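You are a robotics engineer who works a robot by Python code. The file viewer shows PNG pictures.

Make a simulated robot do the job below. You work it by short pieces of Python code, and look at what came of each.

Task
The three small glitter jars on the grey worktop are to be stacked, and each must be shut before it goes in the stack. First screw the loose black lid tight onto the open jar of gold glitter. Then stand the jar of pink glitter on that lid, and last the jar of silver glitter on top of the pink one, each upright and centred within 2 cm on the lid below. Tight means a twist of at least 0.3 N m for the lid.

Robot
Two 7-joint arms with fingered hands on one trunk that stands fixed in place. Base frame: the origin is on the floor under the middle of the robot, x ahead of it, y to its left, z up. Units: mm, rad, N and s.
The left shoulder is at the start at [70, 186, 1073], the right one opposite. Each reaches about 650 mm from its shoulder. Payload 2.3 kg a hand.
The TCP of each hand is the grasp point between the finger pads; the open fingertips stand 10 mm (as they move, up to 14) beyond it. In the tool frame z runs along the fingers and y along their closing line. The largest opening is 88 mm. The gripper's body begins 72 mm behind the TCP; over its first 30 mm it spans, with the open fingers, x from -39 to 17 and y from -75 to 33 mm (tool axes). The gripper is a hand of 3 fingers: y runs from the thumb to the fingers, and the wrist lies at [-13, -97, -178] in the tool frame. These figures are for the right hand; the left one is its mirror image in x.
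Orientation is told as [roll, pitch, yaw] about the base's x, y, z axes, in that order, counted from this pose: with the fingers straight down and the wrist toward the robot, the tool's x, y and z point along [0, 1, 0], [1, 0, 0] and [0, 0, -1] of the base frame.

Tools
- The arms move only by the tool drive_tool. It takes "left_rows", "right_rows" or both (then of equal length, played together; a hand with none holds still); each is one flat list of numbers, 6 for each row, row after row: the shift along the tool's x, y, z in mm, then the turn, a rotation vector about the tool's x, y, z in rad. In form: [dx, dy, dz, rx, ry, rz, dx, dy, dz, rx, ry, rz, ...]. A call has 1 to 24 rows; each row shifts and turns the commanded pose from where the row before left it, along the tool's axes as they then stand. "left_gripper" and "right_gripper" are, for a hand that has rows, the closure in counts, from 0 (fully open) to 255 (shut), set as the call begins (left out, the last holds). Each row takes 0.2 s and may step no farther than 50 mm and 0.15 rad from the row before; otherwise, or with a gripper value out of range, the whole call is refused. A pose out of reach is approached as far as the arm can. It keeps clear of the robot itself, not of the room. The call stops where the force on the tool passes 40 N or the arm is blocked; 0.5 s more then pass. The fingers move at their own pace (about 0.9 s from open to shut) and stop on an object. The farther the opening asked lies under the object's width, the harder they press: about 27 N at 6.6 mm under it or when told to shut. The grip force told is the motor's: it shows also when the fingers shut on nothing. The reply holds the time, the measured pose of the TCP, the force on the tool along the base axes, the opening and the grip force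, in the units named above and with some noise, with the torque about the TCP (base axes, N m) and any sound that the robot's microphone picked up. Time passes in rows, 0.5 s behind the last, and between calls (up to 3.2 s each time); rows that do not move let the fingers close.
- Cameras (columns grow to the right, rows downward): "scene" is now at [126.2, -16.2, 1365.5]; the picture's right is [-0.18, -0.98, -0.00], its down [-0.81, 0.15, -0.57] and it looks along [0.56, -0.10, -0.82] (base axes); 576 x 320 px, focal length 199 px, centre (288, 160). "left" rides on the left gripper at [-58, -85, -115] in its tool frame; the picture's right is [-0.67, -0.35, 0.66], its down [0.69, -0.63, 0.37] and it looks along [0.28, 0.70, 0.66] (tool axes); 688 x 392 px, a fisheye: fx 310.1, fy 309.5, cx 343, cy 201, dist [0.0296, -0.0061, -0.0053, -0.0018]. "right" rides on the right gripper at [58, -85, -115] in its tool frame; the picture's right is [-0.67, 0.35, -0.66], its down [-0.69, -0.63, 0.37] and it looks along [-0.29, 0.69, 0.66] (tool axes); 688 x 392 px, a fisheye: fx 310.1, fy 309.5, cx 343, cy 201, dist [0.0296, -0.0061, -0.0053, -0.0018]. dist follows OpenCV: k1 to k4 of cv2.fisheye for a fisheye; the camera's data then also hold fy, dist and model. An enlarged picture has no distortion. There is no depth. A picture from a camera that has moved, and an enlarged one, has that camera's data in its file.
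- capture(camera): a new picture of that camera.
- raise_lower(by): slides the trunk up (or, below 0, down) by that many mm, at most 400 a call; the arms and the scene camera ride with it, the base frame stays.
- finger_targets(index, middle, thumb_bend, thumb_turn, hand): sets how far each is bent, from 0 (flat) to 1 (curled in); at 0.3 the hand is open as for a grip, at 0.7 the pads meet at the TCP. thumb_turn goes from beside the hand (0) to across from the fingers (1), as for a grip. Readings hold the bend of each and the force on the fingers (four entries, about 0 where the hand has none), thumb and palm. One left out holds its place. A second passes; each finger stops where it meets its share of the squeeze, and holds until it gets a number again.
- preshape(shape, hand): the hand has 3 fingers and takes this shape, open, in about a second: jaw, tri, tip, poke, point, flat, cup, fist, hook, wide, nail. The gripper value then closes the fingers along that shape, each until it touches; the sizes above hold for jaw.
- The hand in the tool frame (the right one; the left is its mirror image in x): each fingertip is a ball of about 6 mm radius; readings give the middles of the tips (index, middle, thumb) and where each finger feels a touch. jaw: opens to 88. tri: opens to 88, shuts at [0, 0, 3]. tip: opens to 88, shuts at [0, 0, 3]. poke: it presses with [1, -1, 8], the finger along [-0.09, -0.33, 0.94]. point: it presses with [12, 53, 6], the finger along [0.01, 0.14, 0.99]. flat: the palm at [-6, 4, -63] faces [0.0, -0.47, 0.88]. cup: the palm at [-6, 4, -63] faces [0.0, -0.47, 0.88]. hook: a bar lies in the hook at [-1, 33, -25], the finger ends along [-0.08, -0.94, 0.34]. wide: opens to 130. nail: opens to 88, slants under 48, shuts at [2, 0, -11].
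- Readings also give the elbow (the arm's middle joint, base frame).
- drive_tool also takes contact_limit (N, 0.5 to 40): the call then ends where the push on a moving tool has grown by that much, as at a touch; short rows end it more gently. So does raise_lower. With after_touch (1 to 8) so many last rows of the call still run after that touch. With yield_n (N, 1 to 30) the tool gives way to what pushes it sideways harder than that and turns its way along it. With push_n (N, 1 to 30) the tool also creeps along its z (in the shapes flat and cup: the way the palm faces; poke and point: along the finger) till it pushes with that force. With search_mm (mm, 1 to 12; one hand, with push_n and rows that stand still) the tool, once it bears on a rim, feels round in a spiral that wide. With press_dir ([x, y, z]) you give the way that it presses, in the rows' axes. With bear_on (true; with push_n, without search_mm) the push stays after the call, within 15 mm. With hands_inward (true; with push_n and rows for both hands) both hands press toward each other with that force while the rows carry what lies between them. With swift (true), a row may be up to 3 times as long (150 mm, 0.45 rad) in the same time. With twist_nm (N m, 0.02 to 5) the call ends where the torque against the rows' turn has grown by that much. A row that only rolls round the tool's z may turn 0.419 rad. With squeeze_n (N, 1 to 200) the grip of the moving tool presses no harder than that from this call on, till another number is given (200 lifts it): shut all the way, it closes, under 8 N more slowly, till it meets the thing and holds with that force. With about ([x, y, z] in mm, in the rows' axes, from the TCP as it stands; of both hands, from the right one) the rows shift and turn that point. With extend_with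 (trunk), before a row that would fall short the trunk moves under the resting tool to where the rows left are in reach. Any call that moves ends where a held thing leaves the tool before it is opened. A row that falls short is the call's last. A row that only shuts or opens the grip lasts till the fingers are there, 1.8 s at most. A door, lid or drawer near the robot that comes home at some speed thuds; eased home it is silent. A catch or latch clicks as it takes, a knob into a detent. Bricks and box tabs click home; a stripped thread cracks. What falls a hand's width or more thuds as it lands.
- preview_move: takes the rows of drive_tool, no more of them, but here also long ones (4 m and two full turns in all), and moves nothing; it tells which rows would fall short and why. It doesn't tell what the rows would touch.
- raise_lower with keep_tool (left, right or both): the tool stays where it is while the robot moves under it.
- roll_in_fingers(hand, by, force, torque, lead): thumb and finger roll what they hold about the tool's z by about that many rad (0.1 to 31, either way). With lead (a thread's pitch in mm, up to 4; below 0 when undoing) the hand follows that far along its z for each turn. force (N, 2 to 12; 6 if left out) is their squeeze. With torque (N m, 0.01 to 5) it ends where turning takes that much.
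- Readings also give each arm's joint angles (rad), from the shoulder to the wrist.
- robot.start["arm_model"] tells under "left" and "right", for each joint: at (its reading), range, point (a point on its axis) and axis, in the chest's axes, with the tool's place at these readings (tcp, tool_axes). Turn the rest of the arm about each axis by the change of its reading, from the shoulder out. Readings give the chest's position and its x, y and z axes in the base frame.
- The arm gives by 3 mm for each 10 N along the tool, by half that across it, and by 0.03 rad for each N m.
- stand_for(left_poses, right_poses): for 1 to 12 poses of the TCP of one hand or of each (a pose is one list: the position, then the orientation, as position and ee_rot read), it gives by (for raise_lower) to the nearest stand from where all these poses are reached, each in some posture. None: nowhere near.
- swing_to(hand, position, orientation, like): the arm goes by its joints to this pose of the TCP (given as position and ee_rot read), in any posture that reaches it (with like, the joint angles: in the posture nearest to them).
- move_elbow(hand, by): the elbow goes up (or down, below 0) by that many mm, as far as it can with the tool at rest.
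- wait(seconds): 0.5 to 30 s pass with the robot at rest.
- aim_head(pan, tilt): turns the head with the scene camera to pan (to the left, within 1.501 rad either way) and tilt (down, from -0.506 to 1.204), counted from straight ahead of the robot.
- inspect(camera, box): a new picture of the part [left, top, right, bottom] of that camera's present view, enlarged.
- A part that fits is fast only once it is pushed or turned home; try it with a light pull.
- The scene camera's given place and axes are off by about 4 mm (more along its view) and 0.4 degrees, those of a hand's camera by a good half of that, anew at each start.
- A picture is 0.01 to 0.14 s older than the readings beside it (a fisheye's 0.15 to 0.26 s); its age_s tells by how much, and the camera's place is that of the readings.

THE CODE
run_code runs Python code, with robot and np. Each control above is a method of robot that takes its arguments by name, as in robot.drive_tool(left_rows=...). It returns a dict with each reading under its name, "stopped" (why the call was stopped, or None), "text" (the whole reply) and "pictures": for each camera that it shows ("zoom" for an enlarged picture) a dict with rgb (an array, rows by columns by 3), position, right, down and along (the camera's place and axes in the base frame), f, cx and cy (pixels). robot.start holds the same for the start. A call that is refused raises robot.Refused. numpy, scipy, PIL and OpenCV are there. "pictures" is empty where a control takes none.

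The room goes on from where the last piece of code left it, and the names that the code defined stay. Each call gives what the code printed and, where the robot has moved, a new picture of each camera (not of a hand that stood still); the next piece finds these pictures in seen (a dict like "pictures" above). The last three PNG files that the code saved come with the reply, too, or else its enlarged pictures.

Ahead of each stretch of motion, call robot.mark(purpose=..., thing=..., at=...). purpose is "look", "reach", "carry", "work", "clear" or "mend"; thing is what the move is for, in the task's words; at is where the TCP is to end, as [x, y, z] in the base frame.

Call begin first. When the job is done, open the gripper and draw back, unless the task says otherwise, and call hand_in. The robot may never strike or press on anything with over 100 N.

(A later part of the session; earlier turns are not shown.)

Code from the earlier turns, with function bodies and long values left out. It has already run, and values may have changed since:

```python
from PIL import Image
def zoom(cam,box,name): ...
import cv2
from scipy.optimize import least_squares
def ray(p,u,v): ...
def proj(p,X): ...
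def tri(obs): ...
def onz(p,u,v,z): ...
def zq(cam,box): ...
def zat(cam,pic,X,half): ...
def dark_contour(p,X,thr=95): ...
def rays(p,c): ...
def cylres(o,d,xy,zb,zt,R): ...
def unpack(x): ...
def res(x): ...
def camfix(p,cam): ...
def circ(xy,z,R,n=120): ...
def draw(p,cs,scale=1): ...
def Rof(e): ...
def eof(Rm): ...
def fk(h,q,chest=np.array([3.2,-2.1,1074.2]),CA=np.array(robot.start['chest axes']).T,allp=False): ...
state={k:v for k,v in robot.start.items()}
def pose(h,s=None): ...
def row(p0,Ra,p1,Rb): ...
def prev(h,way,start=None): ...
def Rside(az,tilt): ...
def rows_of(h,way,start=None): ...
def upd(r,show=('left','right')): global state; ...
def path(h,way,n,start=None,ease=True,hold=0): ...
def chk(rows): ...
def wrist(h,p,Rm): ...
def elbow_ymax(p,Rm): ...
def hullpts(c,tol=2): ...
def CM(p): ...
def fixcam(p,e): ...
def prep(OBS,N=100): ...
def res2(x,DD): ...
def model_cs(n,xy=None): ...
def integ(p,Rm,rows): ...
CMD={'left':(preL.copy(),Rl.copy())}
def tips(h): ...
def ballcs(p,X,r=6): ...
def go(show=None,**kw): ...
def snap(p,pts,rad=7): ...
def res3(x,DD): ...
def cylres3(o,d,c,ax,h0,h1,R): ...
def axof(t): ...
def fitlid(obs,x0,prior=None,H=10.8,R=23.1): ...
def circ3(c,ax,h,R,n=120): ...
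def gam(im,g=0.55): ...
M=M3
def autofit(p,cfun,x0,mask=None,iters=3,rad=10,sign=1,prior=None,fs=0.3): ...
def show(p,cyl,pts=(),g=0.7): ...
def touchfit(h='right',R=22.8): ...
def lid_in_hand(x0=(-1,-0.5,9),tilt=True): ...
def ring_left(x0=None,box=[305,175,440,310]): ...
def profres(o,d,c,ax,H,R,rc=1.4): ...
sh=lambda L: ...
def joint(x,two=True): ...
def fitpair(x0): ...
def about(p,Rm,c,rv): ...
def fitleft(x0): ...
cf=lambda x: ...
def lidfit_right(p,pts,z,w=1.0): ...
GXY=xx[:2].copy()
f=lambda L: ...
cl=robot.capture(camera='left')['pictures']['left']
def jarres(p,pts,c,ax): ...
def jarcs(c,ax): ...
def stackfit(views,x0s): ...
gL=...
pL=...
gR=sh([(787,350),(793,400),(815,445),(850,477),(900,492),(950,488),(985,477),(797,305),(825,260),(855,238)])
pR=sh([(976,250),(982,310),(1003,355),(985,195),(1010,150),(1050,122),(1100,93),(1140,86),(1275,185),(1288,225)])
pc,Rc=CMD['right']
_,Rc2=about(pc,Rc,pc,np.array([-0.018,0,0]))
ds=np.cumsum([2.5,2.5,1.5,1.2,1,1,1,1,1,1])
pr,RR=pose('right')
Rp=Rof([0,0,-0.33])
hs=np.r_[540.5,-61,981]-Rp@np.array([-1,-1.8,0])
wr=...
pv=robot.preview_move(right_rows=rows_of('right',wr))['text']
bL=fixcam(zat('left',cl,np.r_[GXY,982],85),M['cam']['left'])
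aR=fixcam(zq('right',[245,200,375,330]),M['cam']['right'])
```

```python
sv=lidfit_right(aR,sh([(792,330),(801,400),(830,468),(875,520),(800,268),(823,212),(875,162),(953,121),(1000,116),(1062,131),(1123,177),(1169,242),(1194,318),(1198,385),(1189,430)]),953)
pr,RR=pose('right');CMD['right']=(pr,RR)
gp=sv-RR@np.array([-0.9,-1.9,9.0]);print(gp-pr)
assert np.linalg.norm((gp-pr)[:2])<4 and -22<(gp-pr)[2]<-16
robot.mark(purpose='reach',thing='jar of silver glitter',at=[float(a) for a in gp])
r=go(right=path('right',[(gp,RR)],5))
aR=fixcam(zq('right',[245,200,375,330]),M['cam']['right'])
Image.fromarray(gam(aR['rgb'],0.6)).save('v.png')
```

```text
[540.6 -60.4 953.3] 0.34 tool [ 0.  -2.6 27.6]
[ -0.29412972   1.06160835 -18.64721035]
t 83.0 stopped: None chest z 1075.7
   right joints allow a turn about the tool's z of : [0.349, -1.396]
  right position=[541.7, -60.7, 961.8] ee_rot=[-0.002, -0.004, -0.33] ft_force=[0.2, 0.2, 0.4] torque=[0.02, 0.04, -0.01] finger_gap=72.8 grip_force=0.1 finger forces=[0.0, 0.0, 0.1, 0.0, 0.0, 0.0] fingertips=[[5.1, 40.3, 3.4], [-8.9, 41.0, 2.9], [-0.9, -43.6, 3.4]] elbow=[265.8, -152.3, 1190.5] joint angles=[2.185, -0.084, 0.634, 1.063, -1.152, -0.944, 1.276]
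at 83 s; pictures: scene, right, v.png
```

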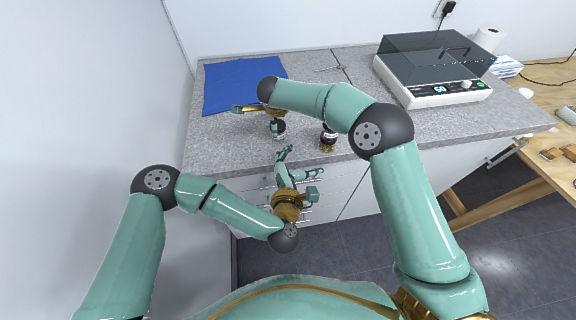

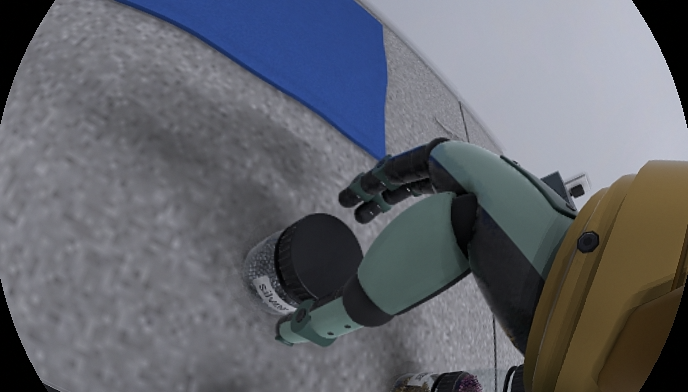

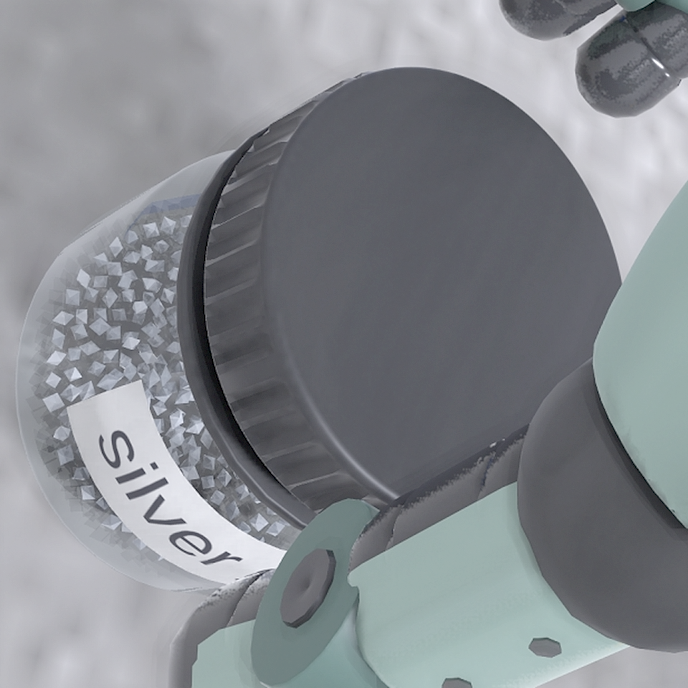

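```python
sv=lidfit_right(aR,[(203,295),(209,365),(232,432),(272,487),(211,225),(237,166),(287,116),(372,72),(415,67),(470,80),(530,119),(582,180),(611,245)],953.5,w=2)
pr,RR=pose('right');off=RR.T@(sv-pr);assert abs(off[0]+1)<2.5 and 5<off[2]<10
robot.mark(purpose='reach',thing='jar of silver glitter',at=[float(a) for a in pr])
r=go(right=[CMD['right']]*6,right_gripper=255,squeeze_n=10)
touchfit()
assert 36<state['right_finger_gap']<46
pr,RR=pose('right');CMD['right']=(pr,RR)
hv=np.array([475,-191.3,1077.])
_,Rh=about(pr,RR,pr,np.array([-0.008,0,0]))
wr=[(pr,RR),(pr+[0,0,3],RR),(pr+[0,0,12],RR)]+path('right',[(pr+[-3,-6,62],RR),([519,-106,1080],Rh),([490,-162,1087],Rh),(hv,Rh)],12,start=(pr+[0,0,12],RR))
for p_,_ in wr: print(p_.round(0),round(np.linalg.norm(p_[:2]-[473,-191])-46.5),round(p_[2]-52.5-1018))
pv=robot.preview_move(right_rows=rows_of('right',wr))['text'];print(pv)
assert pv.startswith('every')
robot.mark(purpose='carry',thing='jar of silver glitter',at=[float(a) for a in hv])
r=go(right=wr)
touchfit()
bL=fixcam(zat('left',cl,np.r_[GXY,1030],100),M['cam']['left']);aR=fixcam(zq('right',[215,190,385,360]),M['cam']['right'])
Image.fromarray(np.hstack([gam(bL['rgb'],0.7),gam(aR['rgb'],0.6)])).save('v.png')
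```

```text
[539.9 -59.4 954.1] 1.24 tool [ 0.6 -2.2  7.7]
t 86.0 stopped: None chest z 1075.7
   left_mean force : [0.17, -0.16, -0.03]
   right_mean force : [0.06, 0.01, 0.01]
   right_touch : [[3.7, 18.1, 3.0], [-8.0, 16.3, 3.4], [0.2, -26.7, 1.2]]
   right joints allow a turn about the tool's z of : [0.349, -1.396]
  right position=[541.9, -60.5, 961.9] ee_rot=[0.0, -0.004, -0.33] ft_force=[0.8, 0.3, 0.3] torque=[0.03, 0.04, -0.01] finger_gap=37.6 grip_force=7.4 finger forces=[4.5, 3.6, 0.1, 0.0, 7.9, 0.0] fingertips=[[4.9, 22.5, 2.7], [-10.6, 20.7, 4.4], [-0.1, -30.6, 2.1]] elbow=[265.8, -152.3, 1190.5] joint angles=[2.183, -0.086, 0.634, 1.061, -1.152, -0.944, 1.276]
touch centre [ 1.8 -4.3] [-0.3 -0.  -0.3]
[542. -60. 962.] 101 -109
[542. -60. 965.] 101 -106
[542. -60. 974.] 101 -97
[542. -61. 982.] 101 -89
[541. -62. 997.] 99 -73
[ 539.  -65. 1019.] 96 -52
[ 536.  -72. 1040.] 88 -30
[ 530.  -84. 1062.] 74 -9
[ 522. -100. 1077.] 57 7
[ 513. -117. 1083.] 38 12
[ 503. -138. 1086.] 14 15
[ 492. -159. 1087.] -10 16
[ 483. -176. 1084.] -29 13
[ 477. -187. 1079.] -41 9
[ 475. -191. 1077.] -44 6
every row is in reach
right fingertips at the last pose, as now bent (base frame): [[497.0, -192.0, 1075.0], [492.0, -206.0, 1074.0], [446.0, -180.0, 1076.0]]
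t 90.1 stopped: None chest z 1076.2
   right_touch : [[5.5, 18.6, 3.1], [-9.1, 17.1, 2.5], [-1.7, -27.5, 2.8]]
   right joints allow a turn about the tool's z of : [1.222, -1.571]
  right position=[474.0, -191.1, 1077.4] ee_rot=[-0.01, -0.005, -0.33] ft_force=[0.0, 0.1, -1.0] torque=[0.03, 0.03, 0.02] finger_gap=38.0 grip_force=7.0 finger forces=[4.0, 3.7, 0.1, 0.1, 7.7, 0.0] fingertips=[[6.5, 21.0, 2.9], [-8.3, 20.7, 3.3], [-0.7, -32.0, 2.5]] elbow=[183.3, -265.6, 1258.1] joint angles=[2.667, 0.414, 0.634, 1.504, -1.159, -1.089, 1.037]
touch centre [-0.1 -4.1] [0.5 0.2 0.7]
at 91 s; pictures: scene, right, v.png
```

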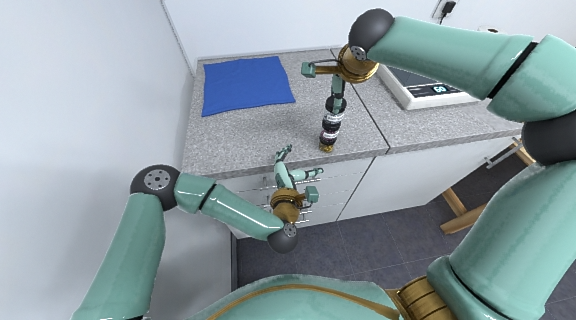

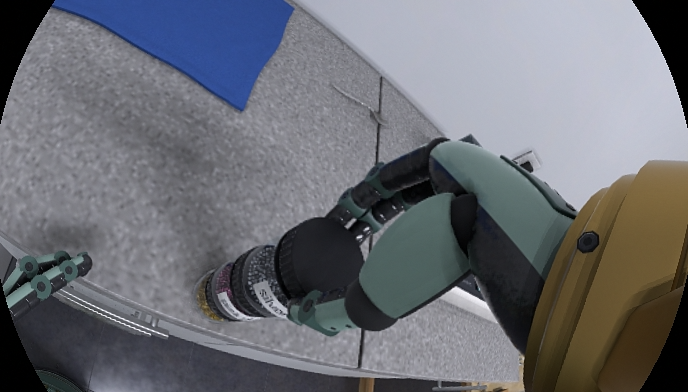

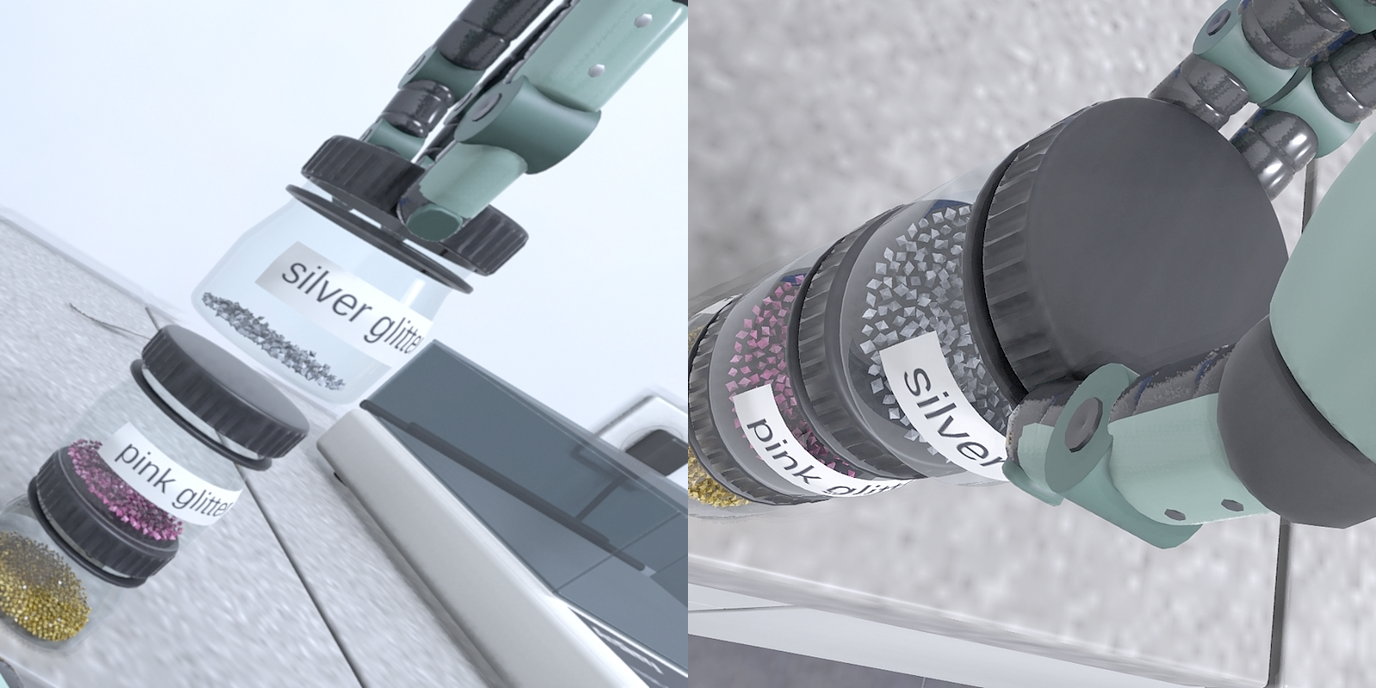

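```python
ANG=np.linspace(0,2*np.pi,180,endpoint=False);DIRS=np.c_[np.cos(ANG),np.sin(ANG)]
def sdist(pts,Q): return (pts@DIRS.T-(Q@DIRS.T).max(0)).max(1)
def jarres(p,pts,c,ax):
    lidq=proj(p,np.vstack([circ3(c,ax,3.8,23.24,72),circ3(c,ax,12.9,23.24,72),circ3(c,ax,13.9,22.8,72),circ3(c,ax,14.3,21.9,72)]))
    rq=proj(p,np.vstack([circ3(c,ax,0,23.15,72),circ3(c,ax,-1.3,23.15,72)]))
    return np.minimum(sdist(pts,lidq),sdist(pts,rq))*((c-p['position'])@p['along'])/p['f']
gL=[(28,495),(40,525),(70,558),(105,580),(130,587),(43,465),(166,567),(178,545)]
pL=[(131,368),(145,392),(180,425),(230,460),(258,471),(270,465),(150,340),(170,325),(200,335),(250,368),(290,402),(307,430),(295,448)]
sL=[(287,188),(310,207),(350,233),(400,262),(450,287),(472,291),(313,157),(336,136),(365,144),(505,214),(526,235),(512,258),(490,274)]
pR=sh([(789,340),(797,395),(825,445),(865,472),(798,290),(822,250),(860,222)])
sR=sh([(964,260),(970,320),(995,375),(973,205),(1000,160),(1045,128),(1095,103),(1135,97),(1268,205),(1285,245)])
xs=stackfit([(bL,[gL,pL,sL],False),(aR,[[],pR,sR],True)],[[473,-191,950],[473,-191,1004],[472,-190,1066]])
```

```text
jar 0 collar [ 472.5 -192.8  950.5] tilt [-0.023 -0.002] base [ 473.4 -192.7  910.5] top [ 472.2 -192.8  964.8]
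jar 1 collar [ 472.1 -192.2 1003.4] tilt [-0.001  0.006] base [ 472.1 -192.5  963.4] top [ 472.1 -192.2 1017.7]
jar 2 collar [ 468.4 -190.4 1065.3] tilt [ 0.027 -0.001] base [ 467.3 -190.4 1025.3] top [ 468.8 -190.4 1079.5]
off [-1.5 -1.6 -0.2] res 0.56
at 91 s; pictures: v.png
```

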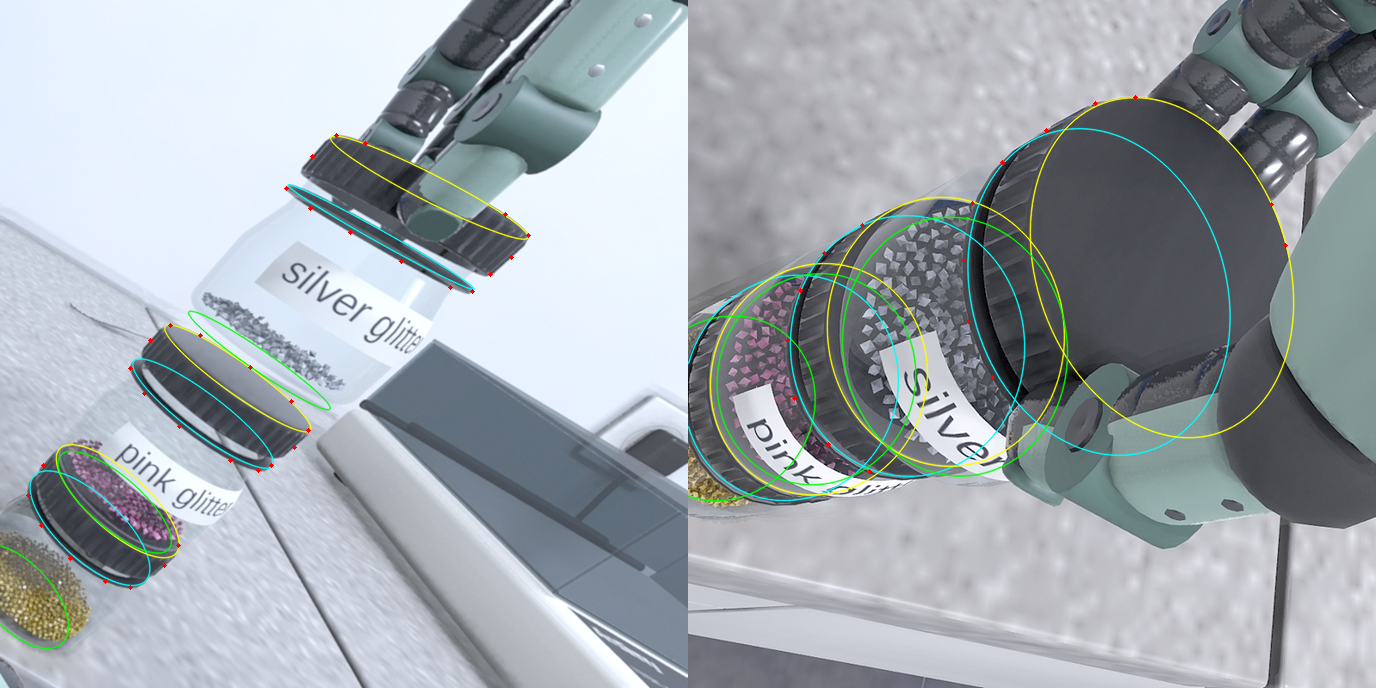

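```python
pc,Rc=CMD['right']
_,Rc2=about(pc,Rc,pc,np.array([0,-0.018,0]))
ds=np.cumsum([1.5,2,2,1.3,1,1,1,1,1,1,1])
wr=[(pc+np.array([3.3,-1.5,0])*min(1,(i+1)/2)-[0,0,d],Rc2) for i,d in enumerate(ds)]
robot.mark(purpose='carry',thing='jar of silver glitter',at=[float(a) for a in pc+[3.3,-1.5,-8]])
r=go(right=wr,contact_limit=2.0)
bL=fixcam(zat('left',cl,np.r_[GXY,1030],100),M['cam']['left']);aR=fixcam(zq('right',[215,190,385,360]),M['cam']['right'])
Image.fromarray(np.hstack([gam(bL['rgb'],0.7),gam(aR['rgb'],0.6)])).save('v.png')
```

```text
t 93.4 stopped: stopped in row 10 (right hand): the force on the tool changed by as much as was asked; the commanded pose now lies on the row's line, as far along as the tool got chest z 1076.2
   right_touch : [[3.9, 18.4, 2.9], [-9.5, 18.4, 3.2], [-1.8, -27.6, 1.6]]
   right joints allow a turn about the tool's z of : [1.222, -1.571]
   stopped in row 10 (right hand) : the force on the tool changed by as much as was asked; the commanded pose now lies on the row's line, as far along as the tool got
  right position=[479.2, -193.2, 1067.8] ee_rot=[-0.01, -0.02, -0.33] ft_force=[-0.6, -0.5, 1.9] torque=[-0.01, 0.03, 0.01] finger_gap=38.0 grip_force=7.8 finger forces=[4.5, 3.4, 0.1, 0.0, 8.0, 0.0] fingertips=[[4.8, 20.6, 4.0], [-8.3, 20.7, 3.3], [-0.2, -30.6, 3.0]] elbow=[186.9, -266.5, 1259.1] joint angles=[2.658, 0.414, 0.611, 1.532, -1.189, -1.04, 1.072]
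at 94 s; pictures: scene, right, v.png
```

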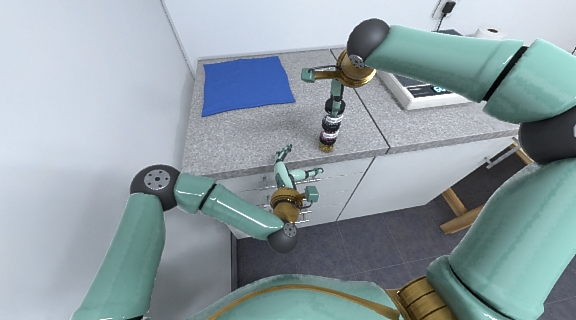

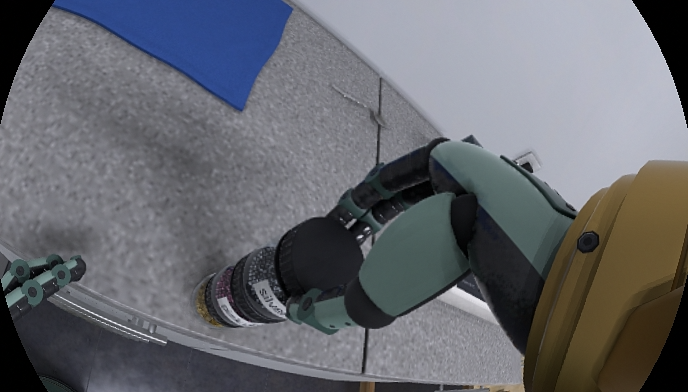

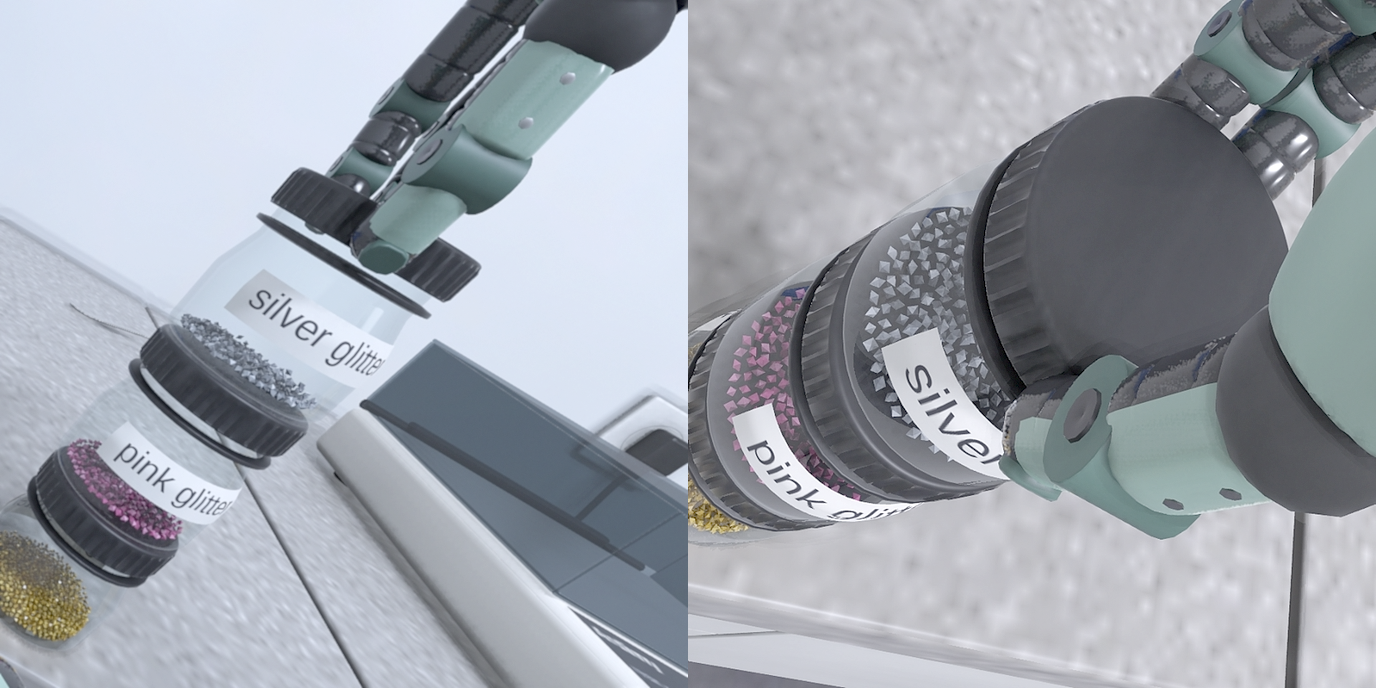

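```python
pr,RR=pose('right');CMD['right']=(pr,RR)
end=np.array([410,-295,1125.])
wr=[(pr,RR),(pr+[0,0,0.5],RR),(pr+[0,0,8],RR)]+path('right',[(pr+[-1,-3,32],RR),([455,-235,1120],Rp),(end,Rp)],8,start=(pr+[0,0,8],RR))
print([w[0].round(0).tolist() for w in wr])
pv=robot.preview_move(right_rows=rows_of('right',wr))['text'];print(pv)
assert pv.startswith('every')
robot.mark(purpose='clear',thing='jar of silver glitter',at=[float(a) for a in end])
r=go(right=wr,right_gripper=20)
bL=fixcam(zat('left',cl,np.r_[GXY,1005],105),M['cam']['left'])
cr=robot.capture(camera='right')['pictures']['right']
aR=fixcam(zat('right',cr,np.r_[GXY,1000],105),M['cam']['right'])
sc=fixcam(zq('scene',[270,85,400,160]),M['cam']['scene'])
Image.fromarray(np.hstack([gam(bL['rgb'],0.8),gam(aR['rgb'],0.7)])).save('v.png')
Image.fromarray(sc['rgb']).resize((1152,640),Image.LANCZOS).save('v2.png')
```

```text
[[479.0, -193.0, 1068.0], [479.0, -193.0, 1068.0], [479.0, -193.0, 1076.0], [479.0, -194.0, 1086.0], [478.0, -197.0, 1101.0], [468.0, -215.0, 1114.0], [453.0, -238.0, 1120.0], [439.0, -258.0, 1123.0], [424.0, -278.0, 1125.0], [414.0, -290.0, 1125.0], [410.0, -295.0, 1125.0]]
every row is in reach
right fingertips at the last pose, as now bent (base frame): [[430.0, -296.0, 1119.0], [426.0, -309.0, 1120.0], [379.0, -283.0, 1120.0]]
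t 99.7 stopped: None chest z 1076.4
   right joints allow a turn about the tool's z of : [1.571, -1.571]
  right position=[407.2, -292.4, 1123.6] ee_rot=[0.008, -0.004, -0.325] ft_force=[-0.1, -0.3, 0.8] torque=[0.03, -0.02, 0.02] finger_gap=78.6 grip_force=0.0 finger forces=[0.0, 0.0, 0.1, 0.0, 0.1, 0.0] fingertips=[[4.9, 46.9, 2.5], [-9.2, 45.5, 2.4], [-0.2, -47.8, 2.6]] elbow=[123.2, -350.6, 1231.9] joint angles=[2.923, 0.857, 0.689, 1.614, -1.29, -1.384, 0.792]
at 100 s; pictures: scene, right, v.png, v2.png
```

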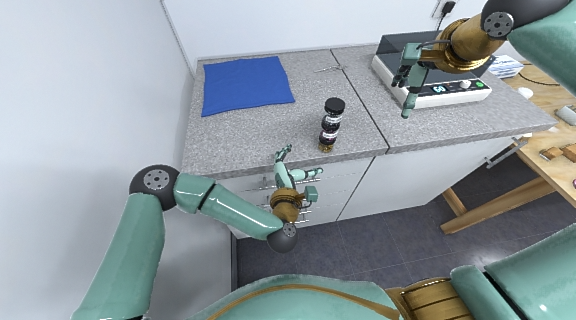

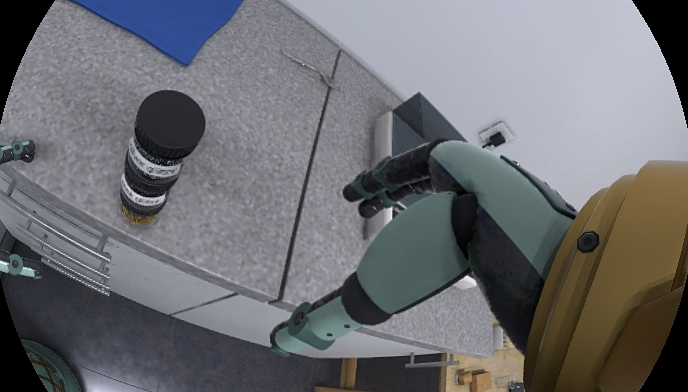

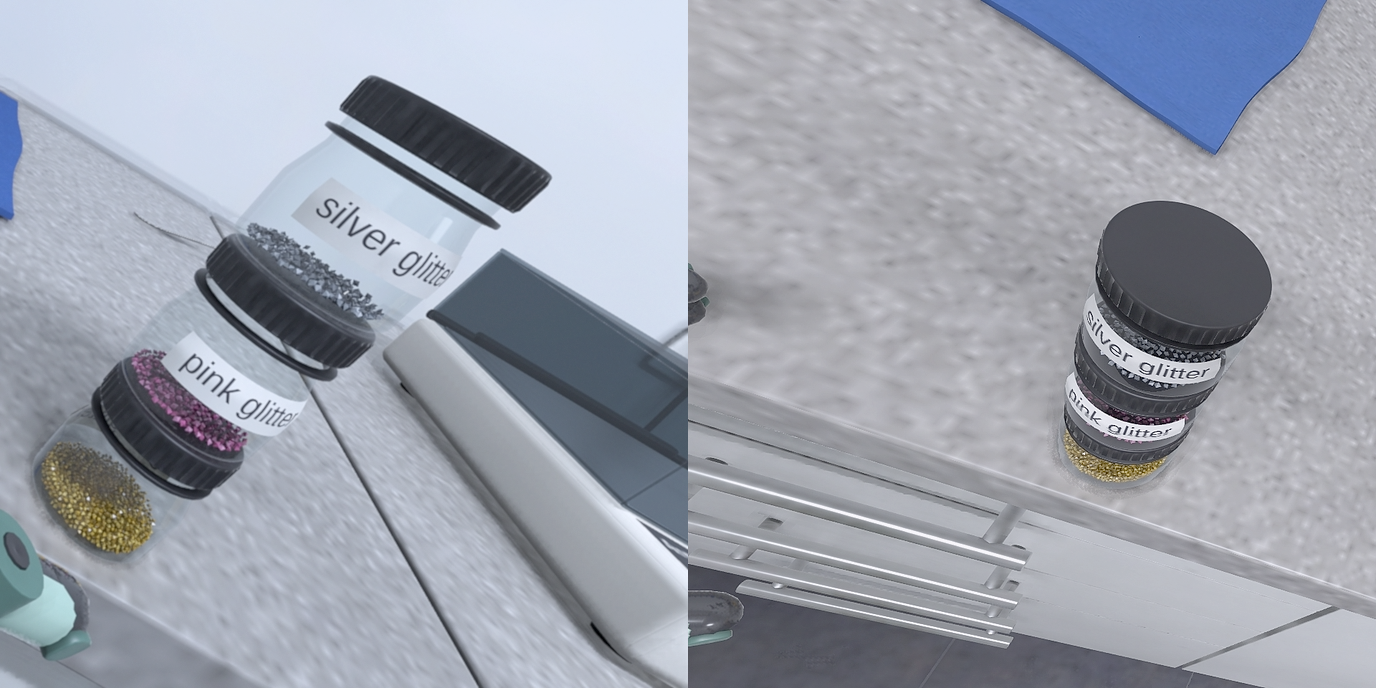

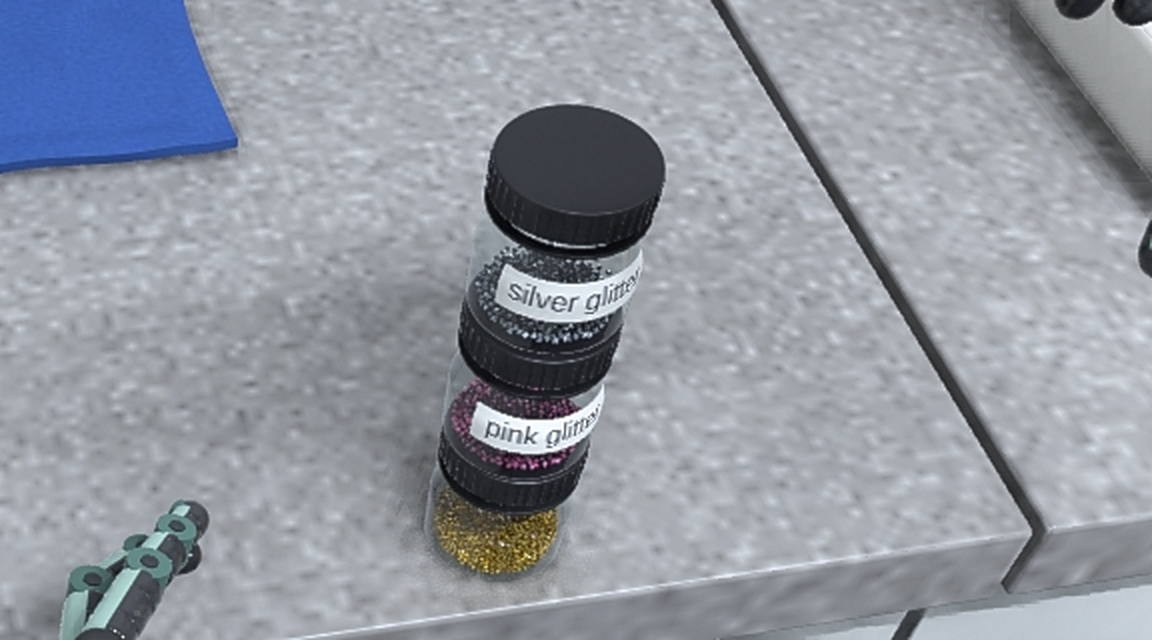

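```python
gL=[(92,402),(103,432),(130,465),(165,490),(195,499),(108,375),(228,478),(243,455)]
pL=[(195,277),(208,302),(243,335),(295,369),(322,381),(337,375),(215,250),(235,234),(360,360),(375,337)]
sL=[(326,124),(350,145),(400,178),(450,207),(485,225),(500,227),(352,92),(372,75),(410,91),(470,123),(525,154),(551,176),(535,196)]
gR=sh([(1063,412),(1070,440),(1100,460),(1150,463),(1185,445)])
pR=sh([(1075,350),(1085,385),(1115,410),(1165,420),(1205,403)])
sR=sh([(1096,275),(1100,240),(1125,208),(1165,201),(1215,212),(1255,243),(1272,285),(1258,322),(1130,322),(1180,346)])
xs=stackfit([(bL,[gL,pL,sL],False),(aR,[gR,pR,sR],True)],[[472.5,-192,950],[472,-192,1004],[472,-192,1057]])
c=xs[:15].reshape(3,5);print('offsets',np.linalg.norm(c[1,:2]-c[0,:2]).round(1),np.linalg.norm(c[2,:2]-c[1,:2]).round(1),'steps',np.diff(c[:,2]).round(1))
```

```text
jar 0 collar [ 471.7 -192.   950.8] tilt [-0.009 -0.001] base [ 472.1 -191.9  910.8] top [ 471.6 -192.   965.1]
jar 1 collar [ 471.7 -191.1 1003.6] tilt [-0.003 -0.006] base [ 471.8 -190.9  963.6] top [ 471.6 -191.2 1017.9]
jar 2 collar [ 473.2 -191.6 1056.6] tilt [-0.015  0.013] base [ 473.8 -192.1 1016.6] top [ 473.  -191.4 1070.9]
off [-1.1 -0.1 -1.9] res 0.93
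offsets 0.8 1.6 steps [52.8 53. ]
at 100 s; pictures: v.png
```

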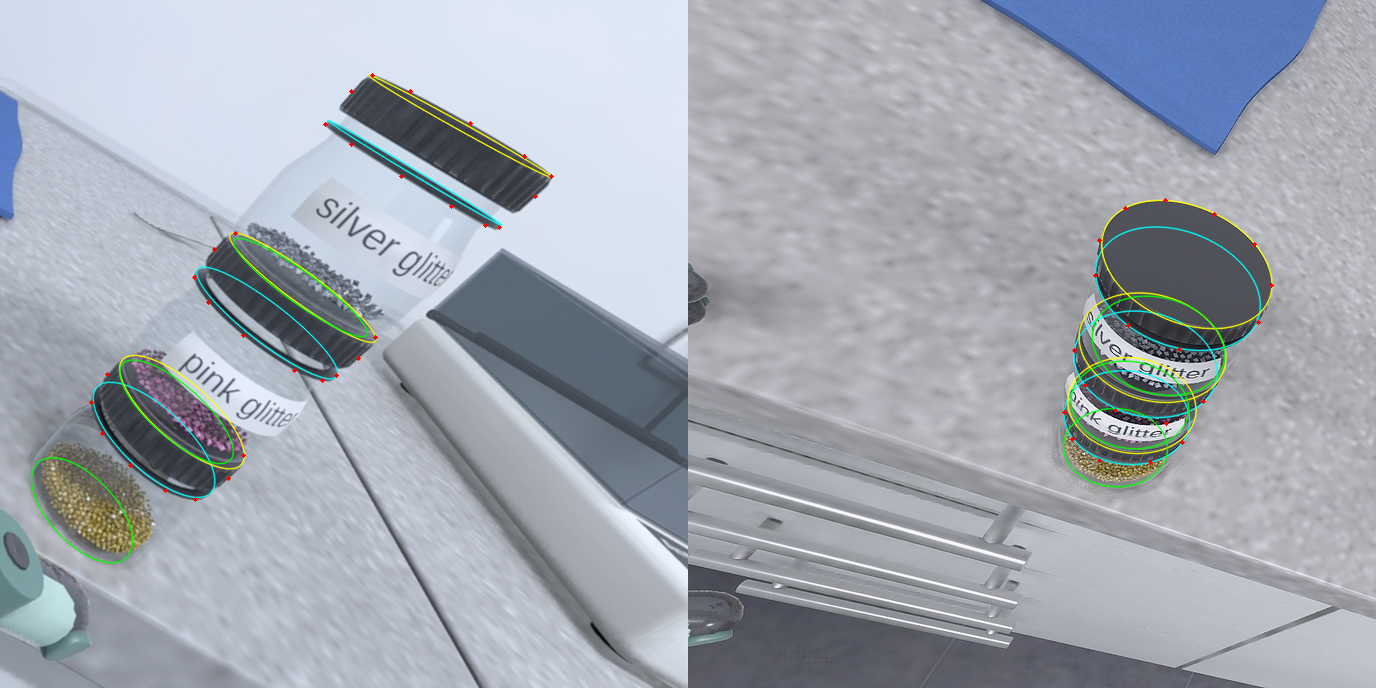

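Request:
hand_in()

```text
Handed in.
```

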